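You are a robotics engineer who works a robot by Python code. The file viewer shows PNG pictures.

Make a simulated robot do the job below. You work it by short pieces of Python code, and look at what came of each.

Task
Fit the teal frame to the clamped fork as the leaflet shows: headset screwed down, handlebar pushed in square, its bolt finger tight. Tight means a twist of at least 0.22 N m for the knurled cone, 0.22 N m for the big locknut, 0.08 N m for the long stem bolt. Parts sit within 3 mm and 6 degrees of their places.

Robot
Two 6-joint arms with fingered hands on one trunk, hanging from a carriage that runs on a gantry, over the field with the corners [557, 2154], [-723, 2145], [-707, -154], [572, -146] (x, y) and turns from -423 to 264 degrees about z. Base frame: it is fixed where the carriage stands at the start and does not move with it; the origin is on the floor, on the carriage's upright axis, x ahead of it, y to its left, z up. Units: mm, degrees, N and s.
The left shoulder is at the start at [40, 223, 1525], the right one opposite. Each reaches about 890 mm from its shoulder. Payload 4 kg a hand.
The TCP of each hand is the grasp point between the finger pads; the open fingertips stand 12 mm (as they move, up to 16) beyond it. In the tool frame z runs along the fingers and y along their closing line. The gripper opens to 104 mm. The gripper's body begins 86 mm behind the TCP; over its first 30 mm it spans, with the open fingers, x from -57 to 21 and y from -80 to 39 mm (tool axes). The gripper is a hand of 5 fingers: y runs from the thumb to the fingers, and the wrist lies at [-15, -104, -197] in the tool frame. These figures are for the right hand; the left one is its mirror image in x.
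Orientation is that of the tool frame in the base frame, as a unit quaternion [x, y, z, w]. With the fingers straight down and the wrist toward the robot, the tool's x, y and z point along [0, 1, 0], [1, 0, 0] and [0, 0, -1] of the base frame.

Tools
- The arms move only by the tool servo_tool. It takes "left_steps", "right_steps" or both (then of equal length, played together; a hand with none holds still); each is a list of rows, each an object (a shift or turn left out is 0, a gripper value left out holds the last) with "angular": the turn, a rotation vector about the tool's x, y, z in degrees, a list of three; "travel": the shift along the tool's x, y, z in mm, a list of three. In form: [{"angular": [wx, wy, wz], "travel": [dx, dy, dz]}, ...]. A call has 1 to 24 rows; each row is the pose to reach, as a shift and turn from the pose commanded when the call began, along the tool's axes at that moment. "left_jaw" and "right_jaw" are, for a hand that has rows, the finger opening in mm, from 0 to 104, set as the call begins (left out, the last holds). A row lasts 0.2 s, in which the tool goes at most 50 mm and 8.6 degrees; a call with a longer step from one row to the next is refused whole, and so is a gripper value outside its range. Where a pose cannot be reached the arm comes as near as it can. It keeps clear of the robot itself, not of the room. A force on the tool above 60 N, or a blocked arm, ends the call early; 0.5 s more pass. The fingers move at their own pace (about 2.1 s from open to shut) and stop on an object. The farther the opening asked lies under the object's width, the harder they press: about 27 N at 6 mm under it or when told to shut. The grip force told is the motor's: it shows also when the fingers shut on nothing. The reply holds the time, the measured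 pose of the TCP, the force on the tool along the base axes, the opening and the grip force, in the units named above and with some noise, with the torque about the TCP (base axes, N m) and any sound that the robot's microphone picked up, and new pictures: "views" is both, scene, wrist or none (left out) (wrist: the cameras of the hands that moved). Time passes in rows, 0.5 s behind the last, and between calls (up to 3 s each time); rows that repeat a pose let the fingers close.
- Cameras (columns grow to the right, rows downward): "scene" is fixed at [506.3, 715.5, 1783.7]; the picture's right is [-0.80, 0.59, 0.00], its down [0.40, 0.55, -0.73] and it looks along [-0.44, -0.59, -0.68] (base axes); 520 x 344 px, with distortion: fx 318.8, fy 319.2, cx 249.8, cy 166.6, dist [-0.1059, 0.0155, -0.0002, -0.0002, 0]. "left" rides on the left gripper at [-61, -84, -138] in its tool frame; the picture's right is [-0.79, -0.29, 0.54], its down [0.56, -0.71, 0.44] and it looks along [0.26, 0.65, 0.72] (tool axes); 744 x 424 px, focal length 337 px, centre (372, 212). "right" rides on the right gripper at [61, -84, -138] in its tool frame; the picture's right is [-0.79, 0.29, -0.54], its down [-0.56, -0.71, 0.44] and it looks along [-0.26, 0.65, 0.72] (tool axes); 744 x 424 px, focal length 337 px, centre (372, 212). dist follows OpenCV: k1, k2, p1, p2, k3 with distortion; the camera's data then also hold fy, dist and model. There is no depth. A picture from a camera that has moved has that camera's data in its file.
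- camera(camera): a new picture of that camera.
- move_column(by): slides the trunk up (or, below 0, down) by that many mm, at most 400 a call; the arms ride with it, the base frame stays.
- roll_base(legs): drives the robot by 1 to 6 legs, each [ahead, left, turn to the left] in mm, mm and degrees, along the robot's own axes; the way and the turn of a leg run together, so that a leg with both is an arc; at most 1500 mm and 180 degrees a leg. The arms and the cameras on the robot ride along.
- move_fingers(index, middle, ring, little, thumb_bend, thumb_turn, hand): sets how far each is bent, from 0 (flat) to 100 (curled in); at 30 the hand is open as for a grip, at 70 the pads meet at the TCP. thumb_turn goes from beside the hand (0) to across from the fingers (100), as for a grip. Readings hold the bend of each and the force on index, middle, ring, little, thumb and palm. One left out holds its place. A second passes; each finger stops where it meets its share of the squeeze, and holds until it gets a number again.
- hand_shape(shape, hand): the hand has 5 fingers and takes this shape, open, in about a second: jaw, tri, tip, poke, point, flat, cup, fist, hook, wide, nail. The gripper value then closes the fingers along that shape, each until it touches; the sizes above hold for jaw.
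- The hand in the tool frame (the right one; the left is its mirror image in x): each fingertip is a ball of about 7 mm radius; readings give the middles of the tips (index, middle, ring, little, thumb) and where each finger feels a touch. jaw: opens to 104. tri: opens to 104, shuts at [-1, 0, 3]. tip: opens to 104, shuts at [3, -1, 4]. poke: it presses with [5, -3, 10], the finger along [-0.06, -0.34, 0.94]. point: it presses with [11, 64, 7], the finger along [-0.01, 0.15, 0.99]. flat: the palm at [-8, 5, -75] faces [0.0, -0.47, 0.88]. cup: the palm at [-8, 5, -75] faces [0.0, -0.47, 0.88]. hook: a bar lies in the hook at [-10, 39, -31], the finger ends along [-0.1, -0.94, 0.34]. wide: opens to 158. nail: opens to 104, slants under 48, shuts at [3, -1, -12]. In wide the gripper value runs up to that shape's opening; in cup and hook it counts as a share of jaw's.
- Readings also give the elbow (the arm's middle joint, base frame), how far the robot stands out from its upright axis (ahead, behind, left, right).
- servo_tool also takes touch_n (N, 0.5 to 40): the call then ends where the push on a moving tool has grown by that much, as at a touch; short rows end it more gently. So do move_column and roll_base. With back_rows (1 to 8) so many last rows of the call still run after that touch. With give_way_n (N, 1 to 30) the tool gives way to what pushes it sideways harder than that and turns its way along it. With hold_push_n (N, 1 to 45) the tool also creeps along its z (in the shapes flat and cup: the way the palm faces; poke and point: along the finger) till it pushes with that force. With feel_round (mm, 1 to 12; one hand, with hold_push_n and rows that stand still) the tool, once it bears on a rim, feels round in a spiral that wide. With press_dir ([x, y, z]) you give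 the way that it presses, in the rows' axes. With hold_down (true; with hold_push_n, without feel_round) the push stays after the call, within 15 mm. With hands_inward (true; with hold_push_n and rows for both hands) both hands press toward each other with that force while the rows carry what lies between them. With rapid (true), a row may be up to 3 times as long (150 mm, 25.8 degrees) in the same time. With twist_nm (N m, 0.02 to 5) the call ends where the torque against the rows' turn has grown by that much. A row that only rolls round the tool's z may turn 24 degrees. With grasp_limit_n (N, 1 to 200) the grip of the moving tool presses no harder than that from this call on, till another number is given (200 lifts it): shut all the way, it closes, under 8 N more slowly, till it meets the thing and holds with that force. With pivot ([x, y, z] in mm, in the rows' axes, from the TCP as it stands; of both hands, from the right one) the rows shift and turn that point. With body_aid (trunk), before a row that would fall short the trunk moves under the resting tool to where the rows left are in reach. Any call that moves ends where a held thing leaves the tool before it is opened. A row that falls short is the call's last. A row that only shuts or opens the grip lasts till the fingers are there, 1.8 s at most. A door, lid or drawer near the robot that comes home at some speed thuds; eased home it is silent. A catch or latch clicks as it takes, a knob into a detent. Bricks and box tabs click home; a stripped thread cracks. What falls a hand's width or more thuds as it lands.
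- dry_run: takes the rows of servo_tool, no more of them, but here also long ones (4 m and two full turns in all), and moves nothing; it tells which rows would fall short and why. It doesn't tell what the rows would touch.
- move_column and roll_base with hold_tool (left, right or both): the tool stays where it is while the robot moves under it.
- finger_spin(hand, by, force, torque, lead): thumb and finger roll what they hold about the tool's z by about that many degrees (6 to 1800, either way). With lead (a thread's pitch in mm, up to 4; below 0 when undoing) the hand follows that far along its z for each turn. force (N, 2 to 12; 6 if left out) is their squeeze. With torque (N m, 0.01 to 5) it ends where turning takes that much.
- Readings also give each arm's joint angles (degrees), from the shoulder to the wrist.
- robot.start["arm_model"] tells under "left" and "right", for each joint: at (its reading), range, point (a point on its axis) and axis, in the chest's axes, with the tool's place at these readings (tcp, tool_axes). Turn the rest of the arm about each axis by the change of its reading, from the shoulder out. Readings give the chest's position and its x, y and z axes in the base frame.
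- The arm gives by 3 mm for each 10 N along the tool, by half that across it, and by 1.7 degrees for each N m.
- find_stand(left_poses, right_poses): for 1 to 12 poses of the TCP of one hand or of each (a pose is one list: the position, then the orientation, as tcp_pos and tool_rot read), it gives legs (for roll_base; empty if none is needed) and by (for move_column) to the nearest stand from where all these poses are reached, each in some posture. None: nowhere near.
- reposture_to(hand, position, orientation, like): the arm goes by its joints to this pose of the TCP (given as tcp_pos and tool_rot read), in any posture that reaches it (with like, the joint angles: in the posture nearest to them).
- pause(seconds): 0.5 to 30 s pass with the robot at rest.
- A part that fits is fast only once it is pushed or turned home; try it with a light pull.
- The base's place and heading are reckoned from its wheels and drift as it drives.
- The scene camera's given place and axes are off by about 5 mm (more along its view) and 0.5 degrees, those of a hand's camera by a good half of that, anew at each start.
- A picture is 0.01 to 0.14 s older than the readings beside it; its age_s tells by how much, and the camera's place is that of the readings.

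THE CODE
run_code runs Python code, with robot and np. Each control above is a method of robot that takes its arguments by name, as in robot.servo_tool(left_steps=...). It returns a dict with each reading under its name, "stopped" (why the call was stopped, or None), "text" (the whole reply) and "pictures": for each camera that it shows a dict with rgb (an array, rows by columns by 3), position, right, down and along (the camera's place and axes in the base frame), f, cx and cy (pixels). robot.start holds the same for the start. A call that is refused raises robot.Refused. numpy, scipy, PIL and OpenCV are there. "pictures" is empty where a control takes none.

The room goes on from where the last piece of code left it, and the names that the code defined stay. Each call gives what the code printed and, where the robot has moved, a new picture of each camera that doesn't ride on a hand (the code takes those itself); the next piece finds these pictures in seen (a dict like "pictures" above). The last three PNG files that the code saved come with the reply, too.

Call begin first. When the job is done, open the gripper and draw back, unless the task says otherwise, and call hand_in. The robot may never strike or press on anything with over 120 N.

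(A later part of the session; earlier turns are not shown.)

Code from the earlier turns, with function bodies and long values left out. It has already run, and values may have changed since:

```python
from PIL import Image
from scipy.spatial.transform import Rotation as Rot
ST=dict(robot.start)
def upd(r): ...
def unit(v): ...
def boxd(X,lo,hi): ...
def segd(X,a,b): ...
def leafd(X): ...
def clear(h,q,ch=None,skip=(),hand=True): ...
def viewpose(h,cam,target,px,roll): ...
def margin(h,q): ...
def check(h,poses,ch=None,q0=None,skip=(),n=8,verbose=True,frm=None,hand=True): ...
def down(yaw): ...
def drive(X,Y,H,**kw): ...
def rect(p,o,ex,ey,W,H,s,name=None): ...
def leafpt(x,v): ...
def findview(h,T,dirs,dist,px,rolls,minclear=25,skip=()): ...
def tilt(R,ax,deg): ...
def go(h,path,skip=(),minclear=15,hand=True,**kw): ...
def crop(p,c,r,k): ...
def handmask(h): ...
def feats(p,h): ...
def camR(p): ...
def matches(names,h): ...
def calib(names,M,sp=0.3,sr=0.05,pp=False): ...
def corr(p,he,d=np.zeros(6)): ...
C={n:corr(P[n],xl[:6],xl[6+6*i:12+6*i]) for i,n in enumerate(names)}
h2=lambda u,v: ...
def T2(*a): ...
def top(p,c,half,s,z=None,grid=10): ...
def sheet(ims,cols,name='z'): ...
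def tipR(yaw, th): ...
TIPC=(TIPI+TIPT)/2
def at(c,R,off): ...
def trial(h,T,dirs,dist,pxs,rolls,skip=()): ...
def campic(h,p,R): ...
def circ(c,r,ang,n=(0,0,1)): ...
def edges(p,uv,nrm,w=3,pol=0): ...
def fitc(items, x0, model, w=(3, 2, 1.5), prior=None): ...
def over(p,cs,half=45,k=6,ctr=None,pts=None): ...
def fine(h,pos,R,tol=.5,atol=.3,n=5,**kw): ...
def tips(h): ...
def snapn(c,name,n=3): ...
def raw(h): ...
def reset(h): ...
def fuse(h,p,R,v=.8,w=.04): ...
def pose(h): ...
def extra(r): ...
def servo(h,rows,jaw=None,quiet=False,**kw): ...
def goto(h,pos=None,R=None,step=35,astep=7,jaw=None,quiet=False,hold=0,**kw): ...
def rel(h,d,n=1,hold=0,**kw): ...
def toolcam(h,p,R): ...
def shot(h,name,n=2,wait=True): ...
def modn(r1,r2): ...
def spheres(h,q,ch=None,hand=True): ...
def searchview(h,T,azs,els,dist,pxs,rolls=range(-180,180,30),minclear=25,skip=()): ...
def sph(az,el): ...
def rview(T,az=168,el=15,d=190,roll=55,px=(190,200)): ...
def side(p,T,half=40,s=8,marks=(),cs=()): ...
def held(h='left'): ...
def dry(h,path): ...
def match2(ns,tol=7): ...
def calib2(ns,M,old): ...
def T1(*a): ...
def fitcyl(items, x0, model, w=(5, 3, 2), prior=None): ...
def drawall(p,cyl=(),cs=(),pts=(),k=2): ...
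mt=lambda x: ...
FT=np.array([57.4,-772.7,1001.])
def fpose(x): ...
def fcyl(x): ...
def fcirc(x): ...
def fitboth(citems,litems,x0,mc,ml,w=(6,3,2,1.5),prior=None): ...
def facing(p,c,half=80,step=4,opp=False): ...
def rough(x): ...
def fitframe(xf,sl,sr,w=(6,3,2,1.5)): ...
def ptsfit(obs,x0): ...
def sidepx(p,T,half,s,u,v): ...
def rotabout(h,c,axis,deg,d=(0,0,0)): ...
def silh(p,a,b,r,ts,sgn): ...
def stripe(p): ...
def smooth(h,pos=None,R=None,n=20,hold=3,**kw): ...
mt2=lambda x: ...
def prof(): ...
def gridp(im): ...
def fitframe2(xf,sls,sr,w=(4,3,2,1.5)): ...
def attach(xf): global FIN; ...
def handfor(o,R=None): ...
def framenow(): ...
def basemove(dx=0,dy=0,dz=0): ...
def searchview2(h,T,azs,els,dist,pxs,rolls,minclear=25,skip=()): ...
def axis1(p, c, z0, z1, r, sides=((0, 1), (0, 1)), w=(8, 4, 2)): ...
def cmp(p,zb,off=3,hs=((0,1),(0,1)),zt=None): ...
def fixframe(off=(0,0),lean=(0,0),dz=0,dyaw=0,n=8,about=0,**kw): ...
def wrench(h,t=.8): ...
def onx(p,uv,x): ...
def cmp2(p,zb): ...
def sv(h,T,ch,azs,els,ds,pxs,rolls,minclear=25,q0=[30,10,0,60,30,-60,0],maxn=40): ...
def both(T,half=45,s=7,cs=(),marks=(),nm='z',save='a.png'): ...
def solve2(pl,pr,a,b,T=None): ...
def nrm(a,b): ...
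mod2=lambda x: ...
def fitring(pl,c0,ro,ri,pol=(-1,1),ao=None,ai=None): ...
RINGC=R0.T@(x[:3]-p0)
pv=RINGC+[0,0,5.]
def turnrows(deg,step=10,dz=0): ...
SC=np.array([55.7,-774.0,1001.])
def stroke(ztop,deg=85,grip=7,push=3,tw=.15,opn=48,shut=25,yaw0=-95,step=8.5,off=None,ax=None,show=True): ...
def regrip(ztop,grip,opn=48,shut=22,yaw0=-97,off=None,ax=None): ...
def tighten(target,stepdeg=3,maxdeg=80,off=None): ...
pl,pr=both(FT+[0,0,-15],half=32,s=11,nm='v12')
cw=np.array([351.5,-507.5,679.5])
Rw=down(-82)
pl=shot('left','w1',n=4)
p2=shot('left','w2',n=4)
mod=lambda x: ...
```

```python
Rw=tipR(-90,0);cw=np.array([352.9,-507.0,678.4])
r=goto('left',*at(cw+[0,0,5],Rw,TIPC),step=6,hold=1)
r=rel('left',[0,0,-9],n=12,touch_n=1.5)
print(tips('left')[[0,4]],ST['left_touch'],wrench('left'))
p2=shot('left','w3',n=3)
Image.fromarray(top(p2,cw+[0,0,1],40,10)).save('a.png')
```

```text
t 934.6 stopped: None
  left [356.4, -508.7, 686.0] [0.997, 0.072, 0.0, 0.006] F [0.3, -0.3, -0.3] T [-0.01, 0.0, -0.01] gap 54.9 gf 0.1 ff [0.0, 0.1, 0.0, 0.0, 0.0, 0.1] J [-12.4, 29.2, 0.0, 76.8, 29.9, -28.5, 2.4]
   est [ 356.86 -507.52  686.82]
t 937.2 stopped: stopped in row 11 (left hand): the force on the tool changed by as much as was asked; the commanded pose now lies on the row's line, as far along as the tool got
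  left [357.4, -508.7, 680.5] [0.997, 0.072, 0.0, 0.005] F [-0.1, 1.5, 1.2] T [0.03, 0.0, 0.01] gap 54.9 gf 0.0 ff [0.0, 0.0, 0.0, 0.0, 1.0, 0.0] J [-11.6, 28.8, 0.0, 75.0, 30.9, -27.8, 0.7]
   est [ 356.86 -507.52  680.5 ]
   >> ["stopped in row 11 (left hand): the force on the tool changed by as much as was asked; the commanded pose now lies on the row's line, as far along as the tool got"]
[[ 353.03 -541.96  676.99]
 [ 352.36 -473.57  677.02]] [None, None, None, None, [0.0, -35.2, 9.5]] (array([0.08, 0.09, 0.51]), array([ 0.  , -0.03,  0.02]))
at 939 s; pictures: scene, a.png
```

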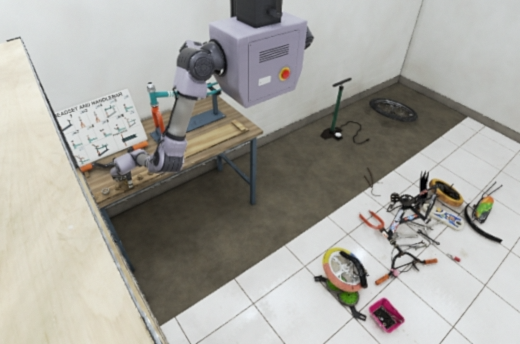

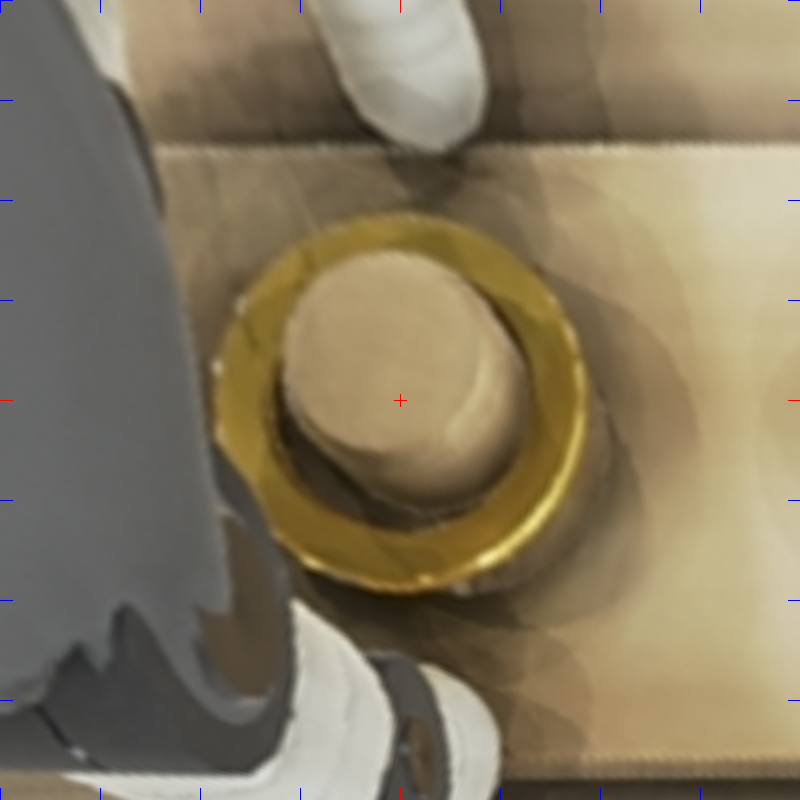

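```python
r=rel('left',[0,0,1.9],n=2,hold=1,quiet=True)
r=rel('left',[0,0,0],n=1,hold=12,jaw=25,grasp_limit_n=3)
t=tips('left');print(np.linalg.norm(t[0]-t[4]),ST['left_touch'],t[[0,4]])
p2=shot('left','w4',n=3)
r=rel('left',[0,0,22],n=7,hold=1)
pl=shot('left','w5',n=3)
x,e,cs=fitring(pl,cw+[0,0,23],18.75,13.4,pol=(0,0));print(x,e)
Image.fromarray(np.hstack([top(p2,cw+[0,0,1],35,10),top(pl,cw+[0,0,23],35,10)])).save('a.png')
```

```text
t 942.7 stopped: None
  left [358.5, -508.7, 682.5] [0.997, 0.072, 0.0, 0.006] F [0.4, 0.4, 0.3] T [-0.02, 0.0, -0.02] gap 31.6 gf 3.0 ff [2.9, 0.0, 0.0, 0.0, 3.0, 0.0] J [-11.9, 29.0, 0.0, 75.5, 30.7, -27.9, 1.1]
   est [ 357.49 -507.97  682.18]
47.80230119983763 [[-8.4, 15.8, 4.3], None, None, None, [-3.5, -19.9, 2.5]] [[ 353.97 -530.06  678.12]
 [ 354.11 -482.26  677.79]]
t 944.9 stopped: None
  left [360.1, -508.5, 703.5] [0.997, 0.072, 0.0, 0.006] F [0.8, -0.6, -0.1] T [-0.04, -0.02, 0.01] gap 31.5 gf 2.7 ff [2.9, 0.0, 0.1, 0.0, 2.9, 0.1] J [-14.3, 31.1, 0.0, 80.6, 29.1, -30.0, 5.5]
   est [ 358.23 -508.44  704.04]
[ 353.85 -510.18  696.67    0.01   -0.02] 0.283298430557181
at 945 s; pictures: scene, a.png
```

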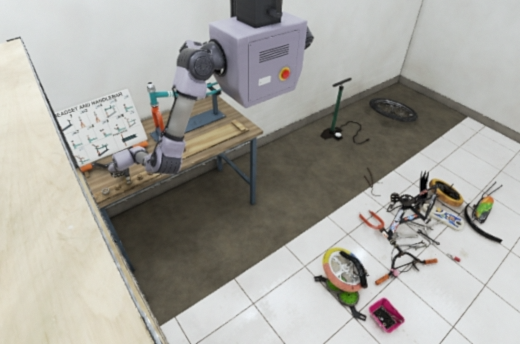

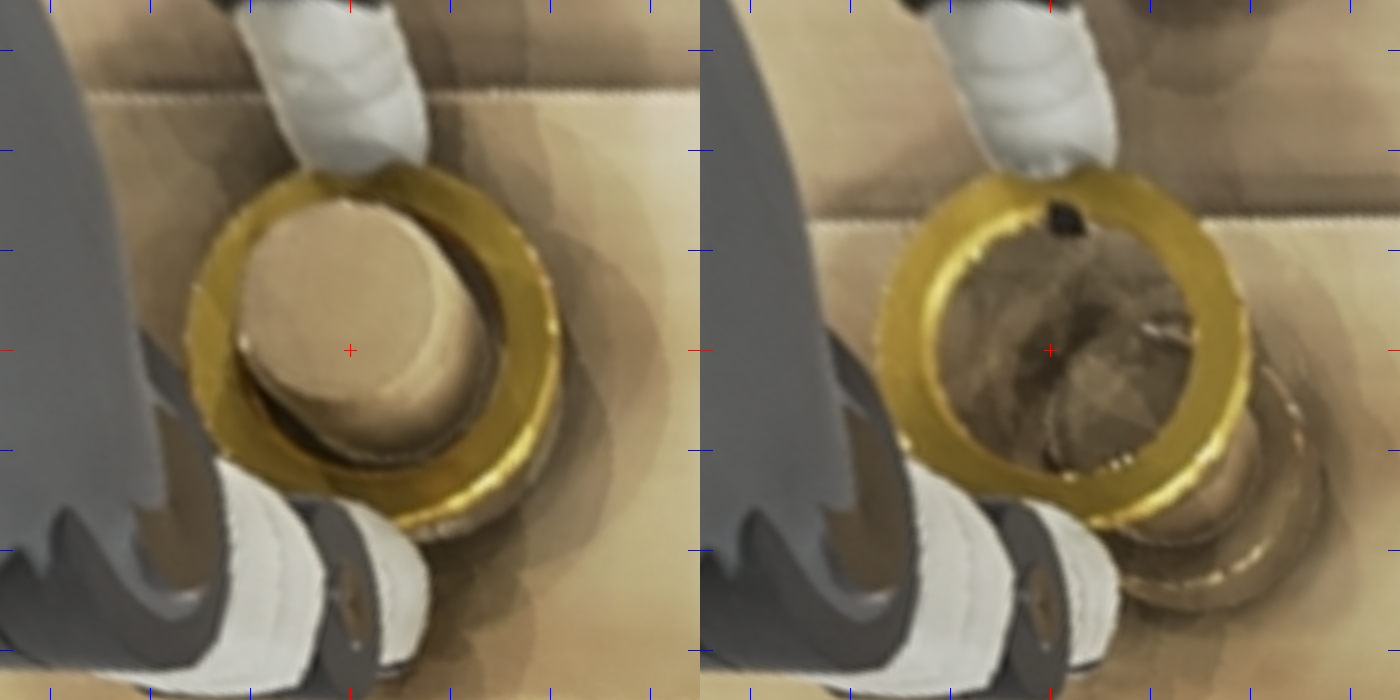

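```python
p0,R0=pose('left');RINGC=R0.T@(np.array([351.6,-507.7,700.4])-p0);RINGN=R0.T@[0,0,1.];print(RINGC)
r=go('left',[(p0+[0,0,60],R0),(np.array([250,-620,930.]),R0)],skip=('parts',),step=25)
pl=shot('left','w6',n=4)
c,n=held()
Image.fromarray(np.hstack([top(pl,c+[0,0,1],28,12),side(pl,c,28,12)])).save('a.png')
```

```text
[-6.91 -1.6   3.85]
check left err 0.0 margin 30 dq 9 clear (39, 'bar', 'f0') q [  1.  27.   0. 114.  17. -76.  19.]
t 949.0 stopped: None
  left [252.2, -621.4, 931.1] [0.998, 0.068, 0.001, 0.006] F [-0.1, 0.2, -0.1] T [0.02, -0.04, 0.0] gap 31.5 gf 3.3 ff [2.8, 0.0, 0.0, 0.0, 2.8, 0.0] J [1.4, 27.1, 0.0, 113.3, 17.6, -76.1, 18.2]
at 949 s; pictures: scene, a.png
```

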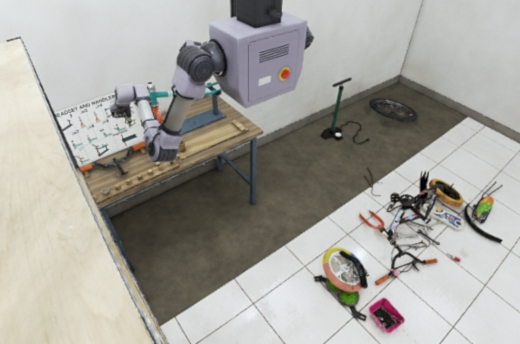

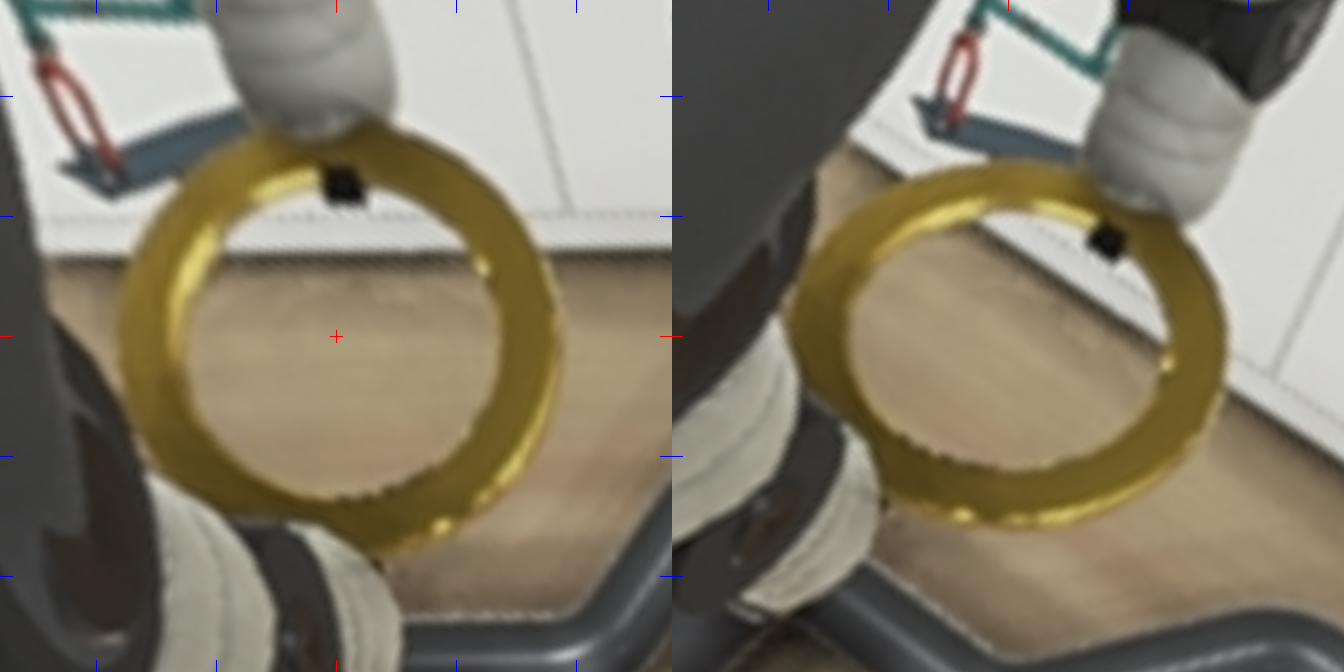

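```python
p0,R0=pose('left');RINGC=R0.T@(c+[-0.4,0.2,0]-p0)
Rs=Rot.from_euler('z',-88.5,degrees=True).as_matrix()@R0
Rm=Rot.from_euler('z',-45,degrees=True).as_matrix()@R0
r=go('left',[(np.array([160,-690,1030.]),Rm),at(SC+[0,0,45],Rs,RINGC)],step=25)
r=goto('left',*at(SC+[0,0,6],Rs,RINGC),step=8,hold=1)
c,n=held();print(c,n)
pl,pr=both(FT+[0,0,2],half=30,s=12,cs=[(SC,12.5,[0,0,1.]),(c+n,13.4,n)],nm='w7')
```

```text
check left err 0.0 margin 7 dq 15 clear (28, 'fork', 'f0') q [  56.    4.    0.   63.   42. -108.  -66.]
t 953.7 stopped: None
  left [54.5, -780.5, 1048.3] [0.763, -0.647, -0.006, 0.006] F [0.2, -0.3, -0.5] T [-0.03, -0.03, 0.02] gap 31.6 gf 3.3 ff [2.6, 0.0, 0.0, 0.0, 2.8, 0.1] J [55.6, 4.2, 0.0, 62.5, 42.6, -107.8, -66.6]
t 955.2 stopped: None
  left [56.7, -780.3, 1009.9] [0.764, -0.646, -0.005, 0.007] F [0.5, 0.2, -1.0] T [-0.01, 0.02, -0.01] gap 31.6 gf 3.2 ff [2.8, 0.0, 0.0, 0.0, 2.7, 0.1] J [53.5, 4.1, 0.0, 59.4, 41.5, -103.5, -70.0]
   est [  55.71 -781.04 1010.51]
[  56.28 -773.56 1006.63] [0. 0. 1.]
at 956 s; pictures: scene, a.png
```

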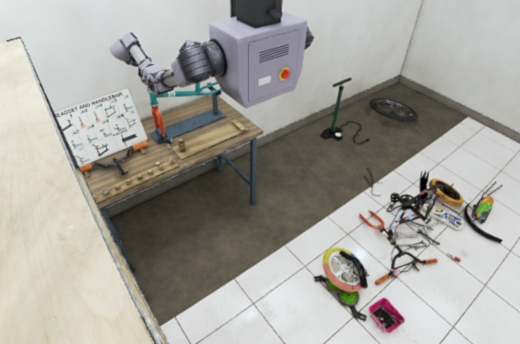

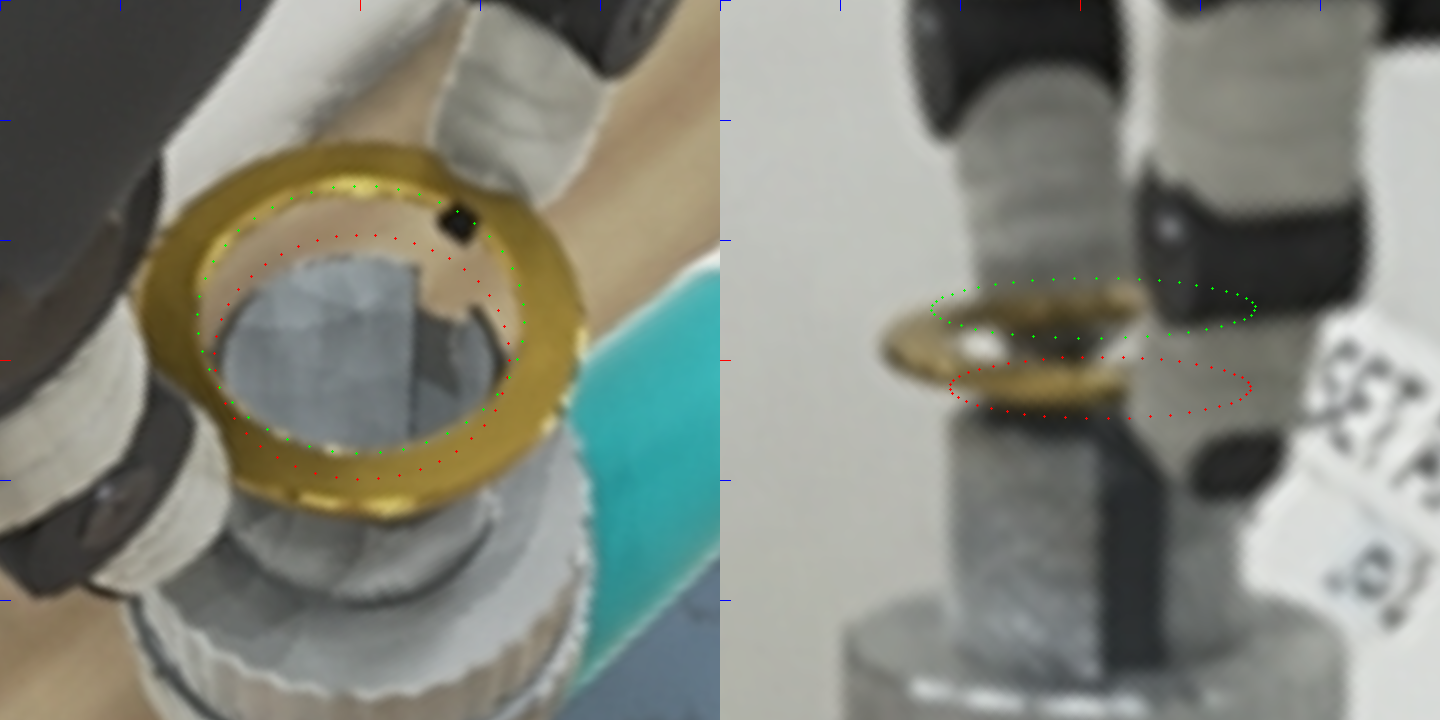

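```python
m=solve2(pl,pr,0.05,-0.7);print(m)
r=rel('left',[m[0],m[1],-2],n=2,hold=1,quiet=True)
pl,pr=both(FT+[0,0,0],half=30,s=12,nm='w8')
```

```text
[0.57 0.57]
at 957 s; pictures: scene, a.png
```

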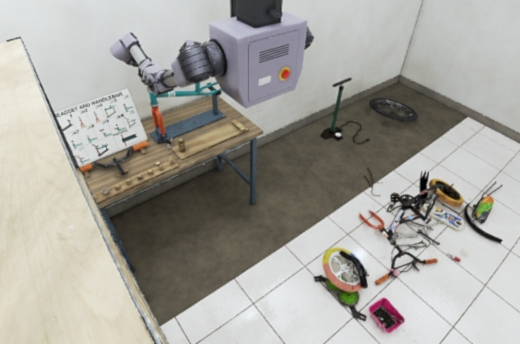

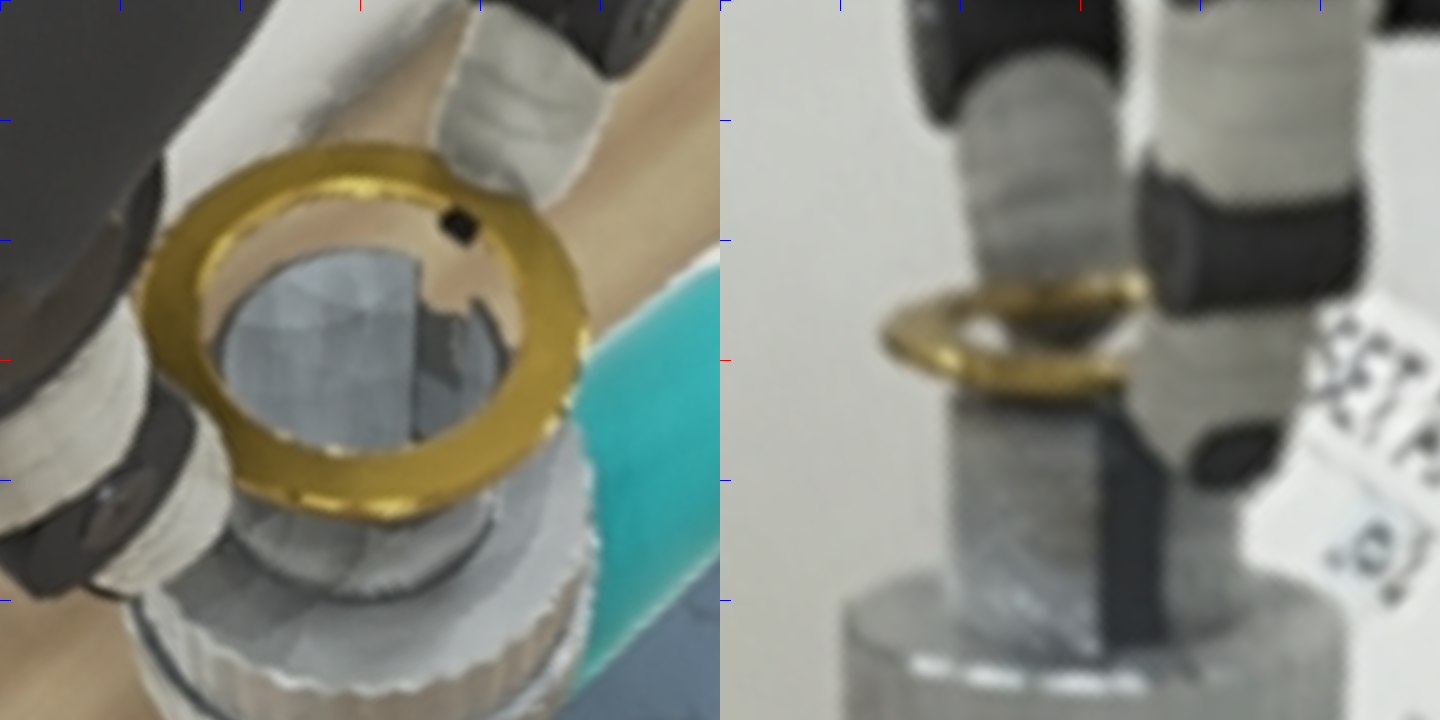

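```python
r=rel('left',[0.3,0.4,-2],n=2,hold=2,quiet=True)
pl,pr=both(FT+[0,0,0],half=30,s=12,nm='w9')
```

```text
at 958 s; pictures: scene, a.png
```

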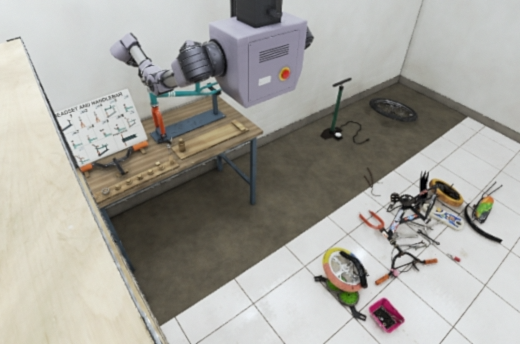

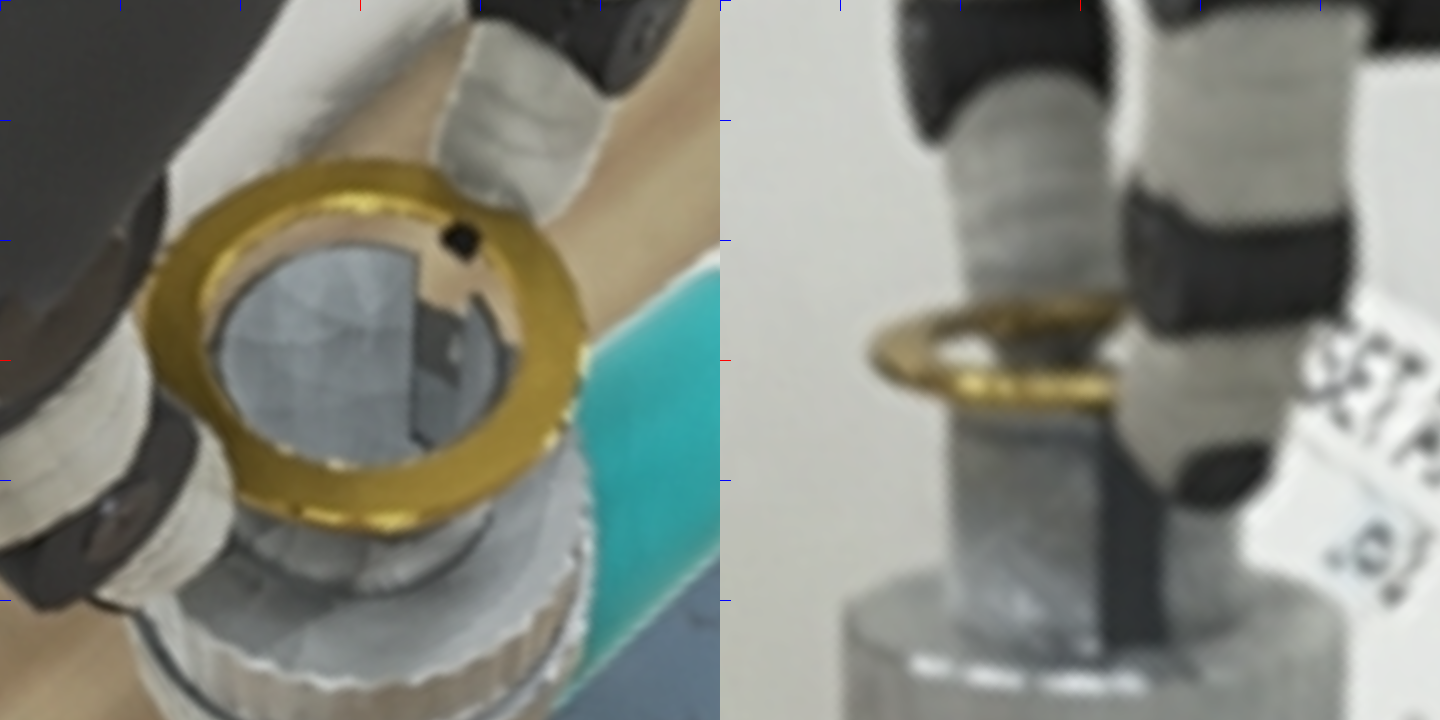

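```python
m=solve2(pl,pr,-0.35,0.1);print(m)
r=rel('left',[m[0],m[1],-1],n=2,hold=1,quiet=True)
r=rel('left',[0,0,-6],n=8,hold=1,touch_n=1.5)
pl,pr=both(FT+[0,0,-3],half=30,s=12,nm='w10')
```

```text
[ 0.32 -0.19]
t 960.9 stopped: None
  left [54.8, -780.6, 1000.0] [0.764, -0.646, -0.005, 0.007] F [-0.8, 0.0, -0.4] T [0.0, 0.03, 0.01] gap 29.9 gf 3.2 ff [3.0, 0.0, 0.0, 0.0, 2.4, 0.0] J [52.8, 4.2, 0.0, 58.8, 41.5, -102.6, -70.8]
   est [  56.11 -780.66  999.99]
at 961 s; pictures: scene, a.png
```

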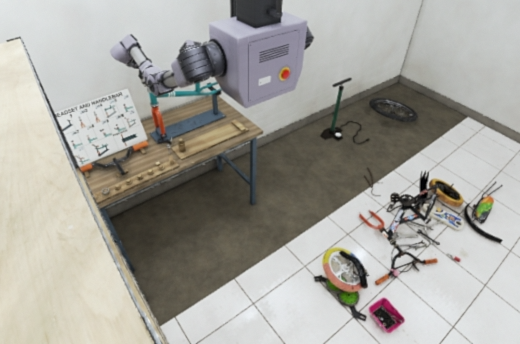

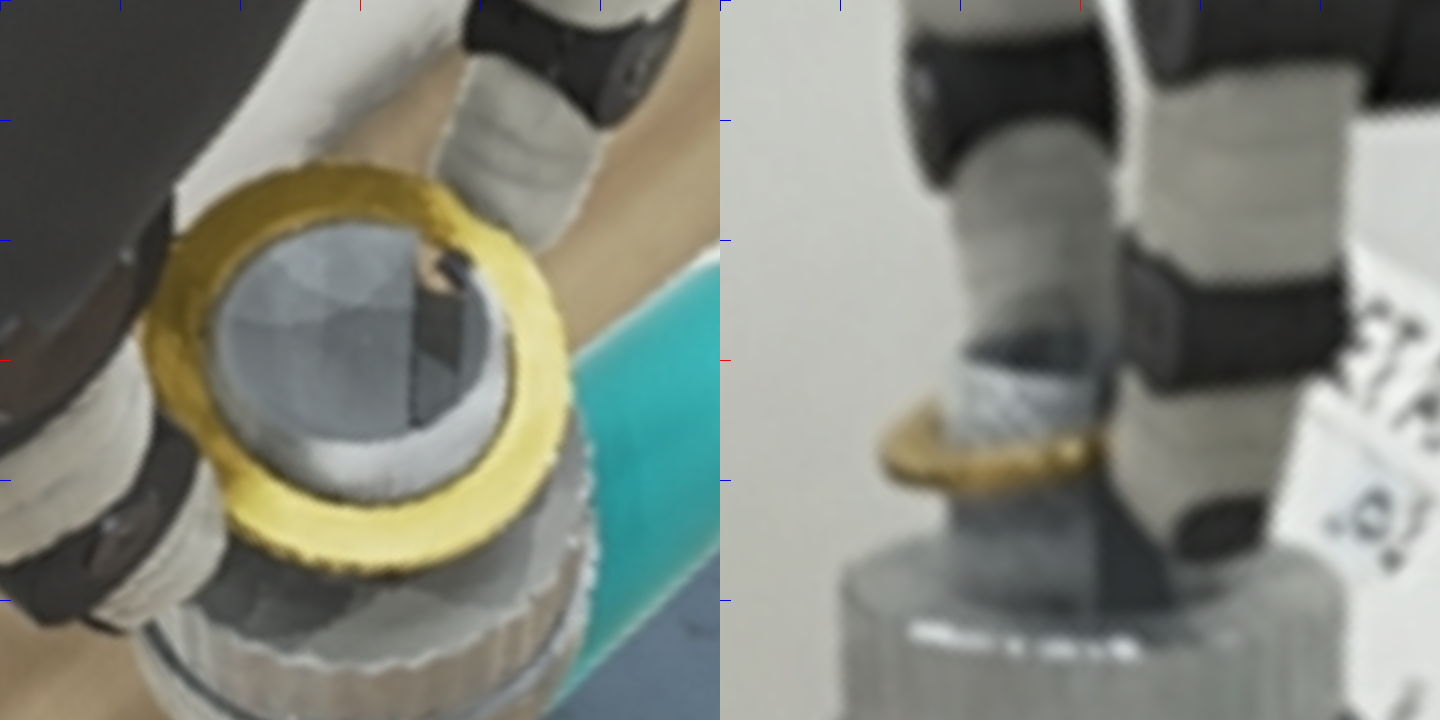

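```python
r=rel('left',[0,0,6],n=4,hold=1,quiet=True)
r=rel('left',[0,-0.5,7],n=4,hold=1)
pl,pr=both(FT+[0,0,4],half=30,s=12,nm='w11')
```

```text
t 963.9 stopped: None
  left [55.5, -779.9, 1012.5] [0.764, -0.646, -0.005, 0.007] F [0.0, 0.7, 0.3] T [0.0, 0.03, -0.03] gap 30.6 gf 3.2 ff [2.6, 0.0, 0.0, 0.1, 2.7, 0.0] J [53.5, 4.2, 0.0, 60.0, 41.7, -104.0, -69.7]
   est [  56.13 -780.9  1013.06]
at 964 s; pictures: scene, a.png
```

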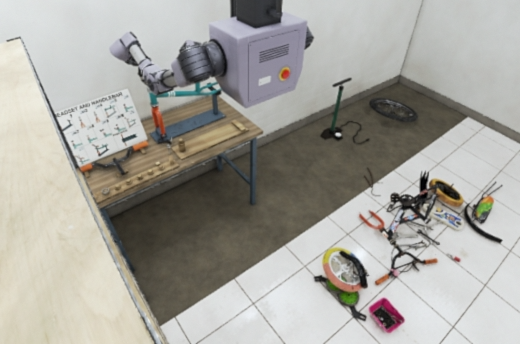

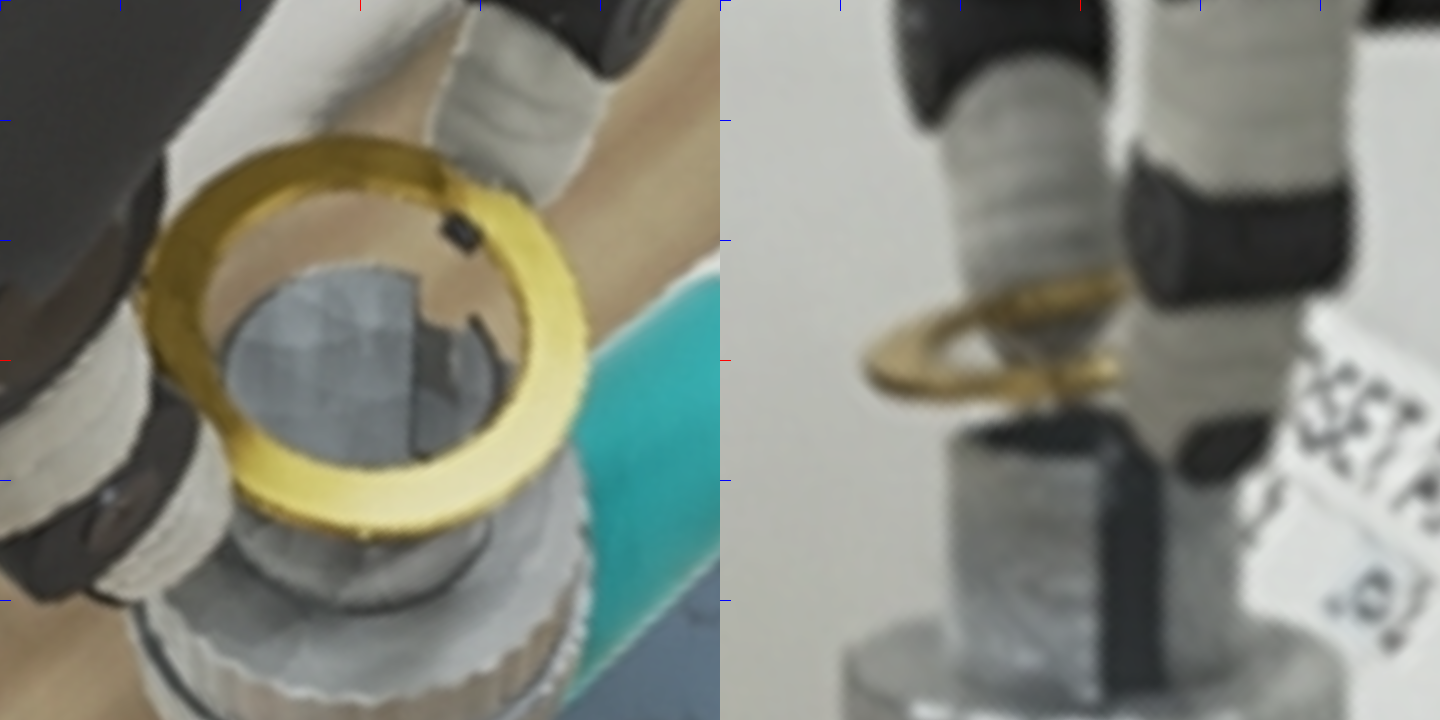

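```python
r=rel('left',[0,-4.2,0],n=3,hold=1,quiet=True)
r=rel('left',[0,0,-5.5],n=6,hold=2,quiet=True)
print(held()[0])
pl,pr=both(FT+[0,0,0],half=30,s=12,nm='w12')
```

```text
[  56.79 -777.48 1003.65]
at 968 s; pictures: scene, a.png
```

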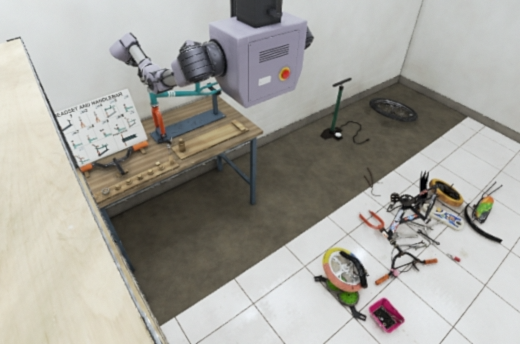

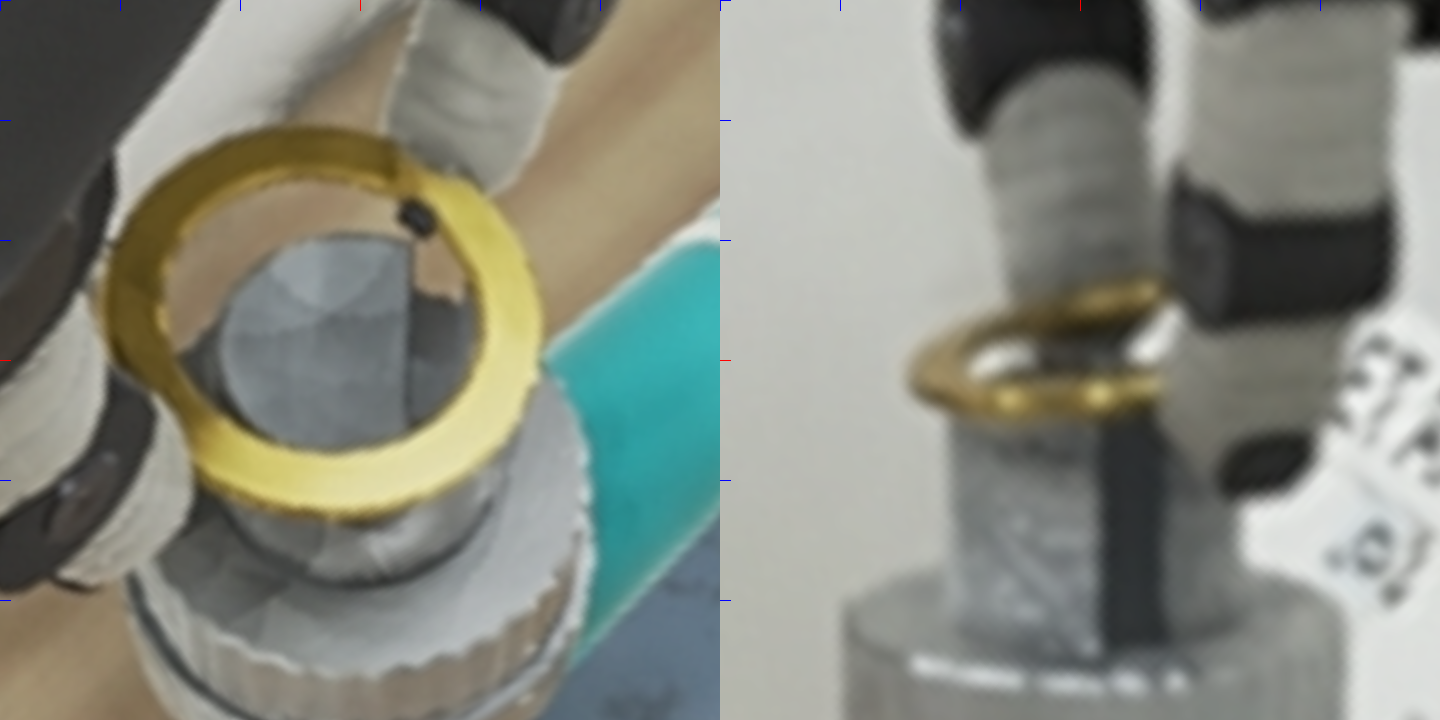

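```python
r=rel('left',[0,0,-1.8],n=3,hold=2,quiet=True)
print(held()[0],ST['left_ft_force'])
pl,pr=both(FT+[0,0,0],half=30,s=12,nm='w13')
```

```text
[  57.04 -777.48 1001.71] [0.1, -0.1, 0.0]
at 969 s; pictures: scene, a.png
```

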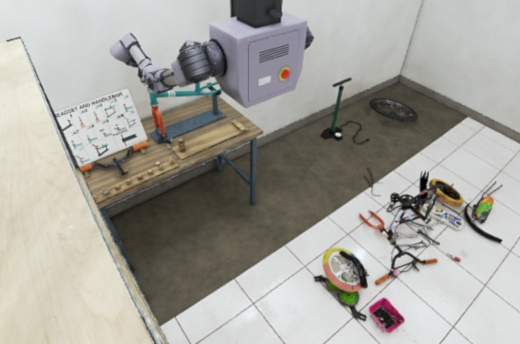

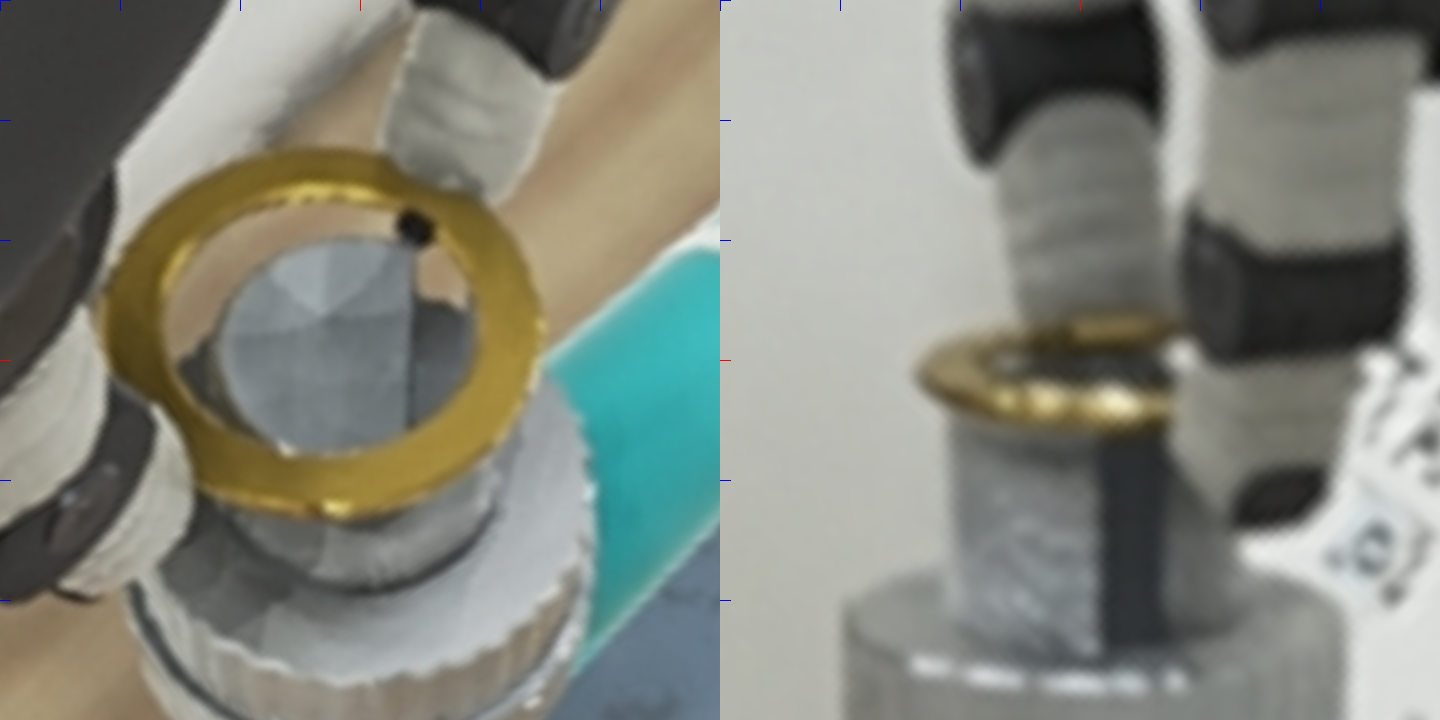

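```python
m=solve2(pl,pr,2.85,-3.2);print(m)
r=rel('left',[0,0,1.5],n=2,hold=1,quiet=True)
r=rel('left',[m[0],m[1],0],n=4,hold=2,quiet=True)
pl,pr=both(FT+[0,0,0],half=30,s=12,nm='w14')
```

```text
[-0.36  3.4 ]
at 972 s; pictures: scene, a.png
```

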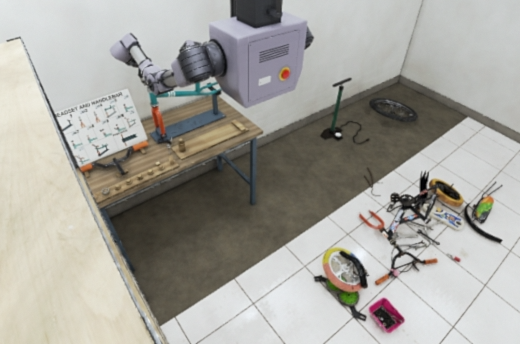

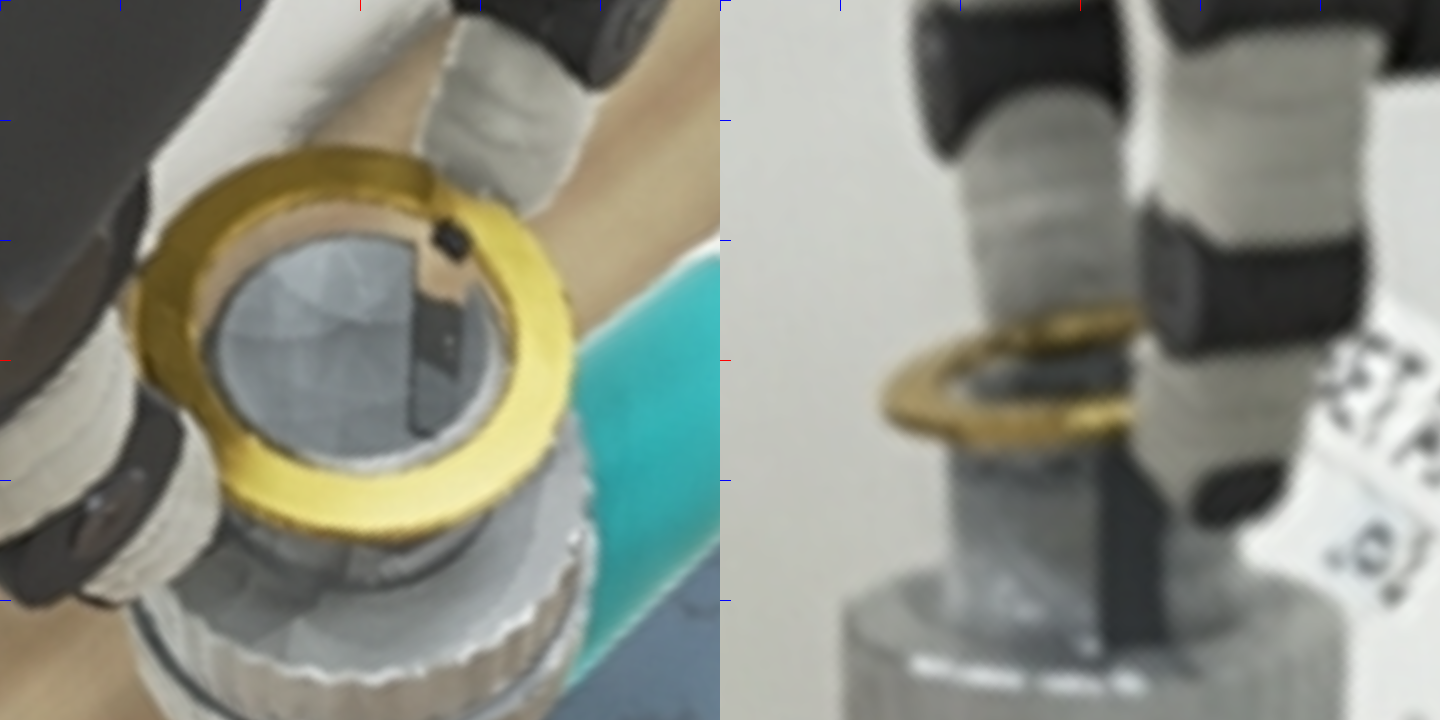

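```python
r=rel('left',[0,-0.7,0],n=2,hold=1,quiet=True)
r=rel('left',[0,0,-4],n=6,hold=2,touch_n=1.5)
pl,pr=both(FT+[0,0,0],half=30,s=12,nm='w15')
```

```text
t 974.3 stopped: None
  left [55.8, -781.9, 1002.4] [0.764, -0.646, -0.005, 0.007] F [0.2, 0.3, -0.3] T [-0.02, 0.0, -0.07] gap 31.7 gf 3.1 ff [2.5, 0.1, 0.1, 0.0, 2.5, 0.1] J [53.2, 4.1, 0.0, 58.5, 41.4, -102.7, -70.8]
   est [  55.95 -782.38 1002.89]
at 975 s; pictures: scene, a.png
```

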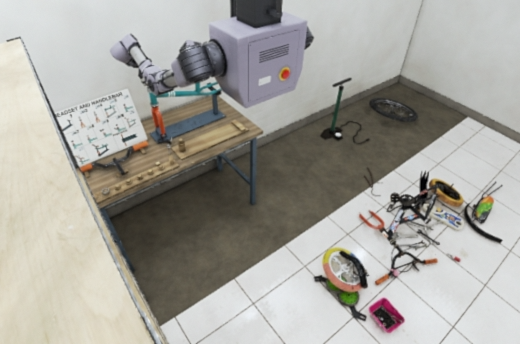

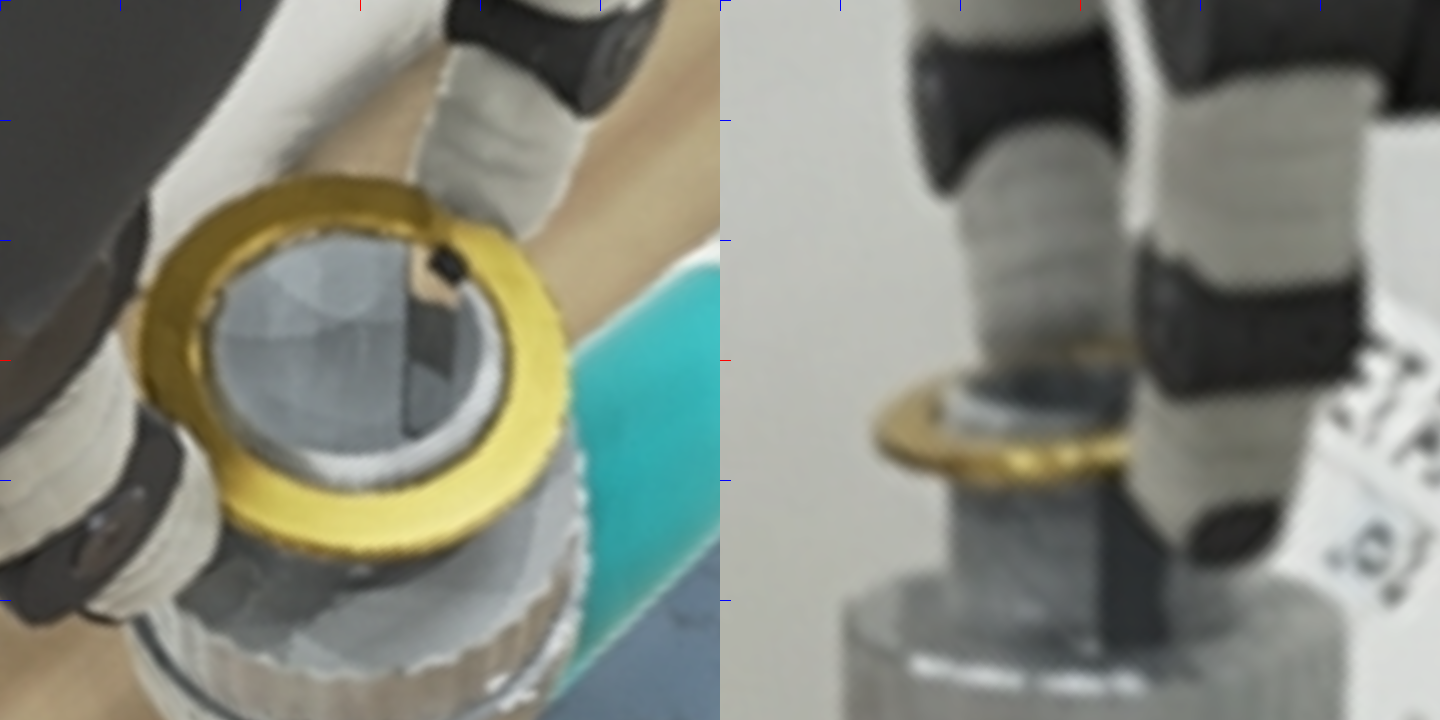

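```python
r=rel('left',[0,0,-5],n=7,hold=2,touch_n=1.5)
pl,pr=both(FT+[0,0,-5],half=30,s=12,nm='w16')
```

```text
t 976.8 stopped: None
  left [54.8, -782.3, 997.9] [0.764, -0.646, -0.005, 0.007] F [0.1, 0.0, 0.0] T [0.0, 0.0, 0.01] gap 31.7 gf 3.3 ff [2.5, 0.1, 0.0, 0.0, 2.5, 0.0] J [53.2, 4.1, 0.0, 57.7, 41.3, -102.0, -71.4]
   est [  55.8  -782.34  998.  ]
at 977 s; pictures: scene, a.png
```

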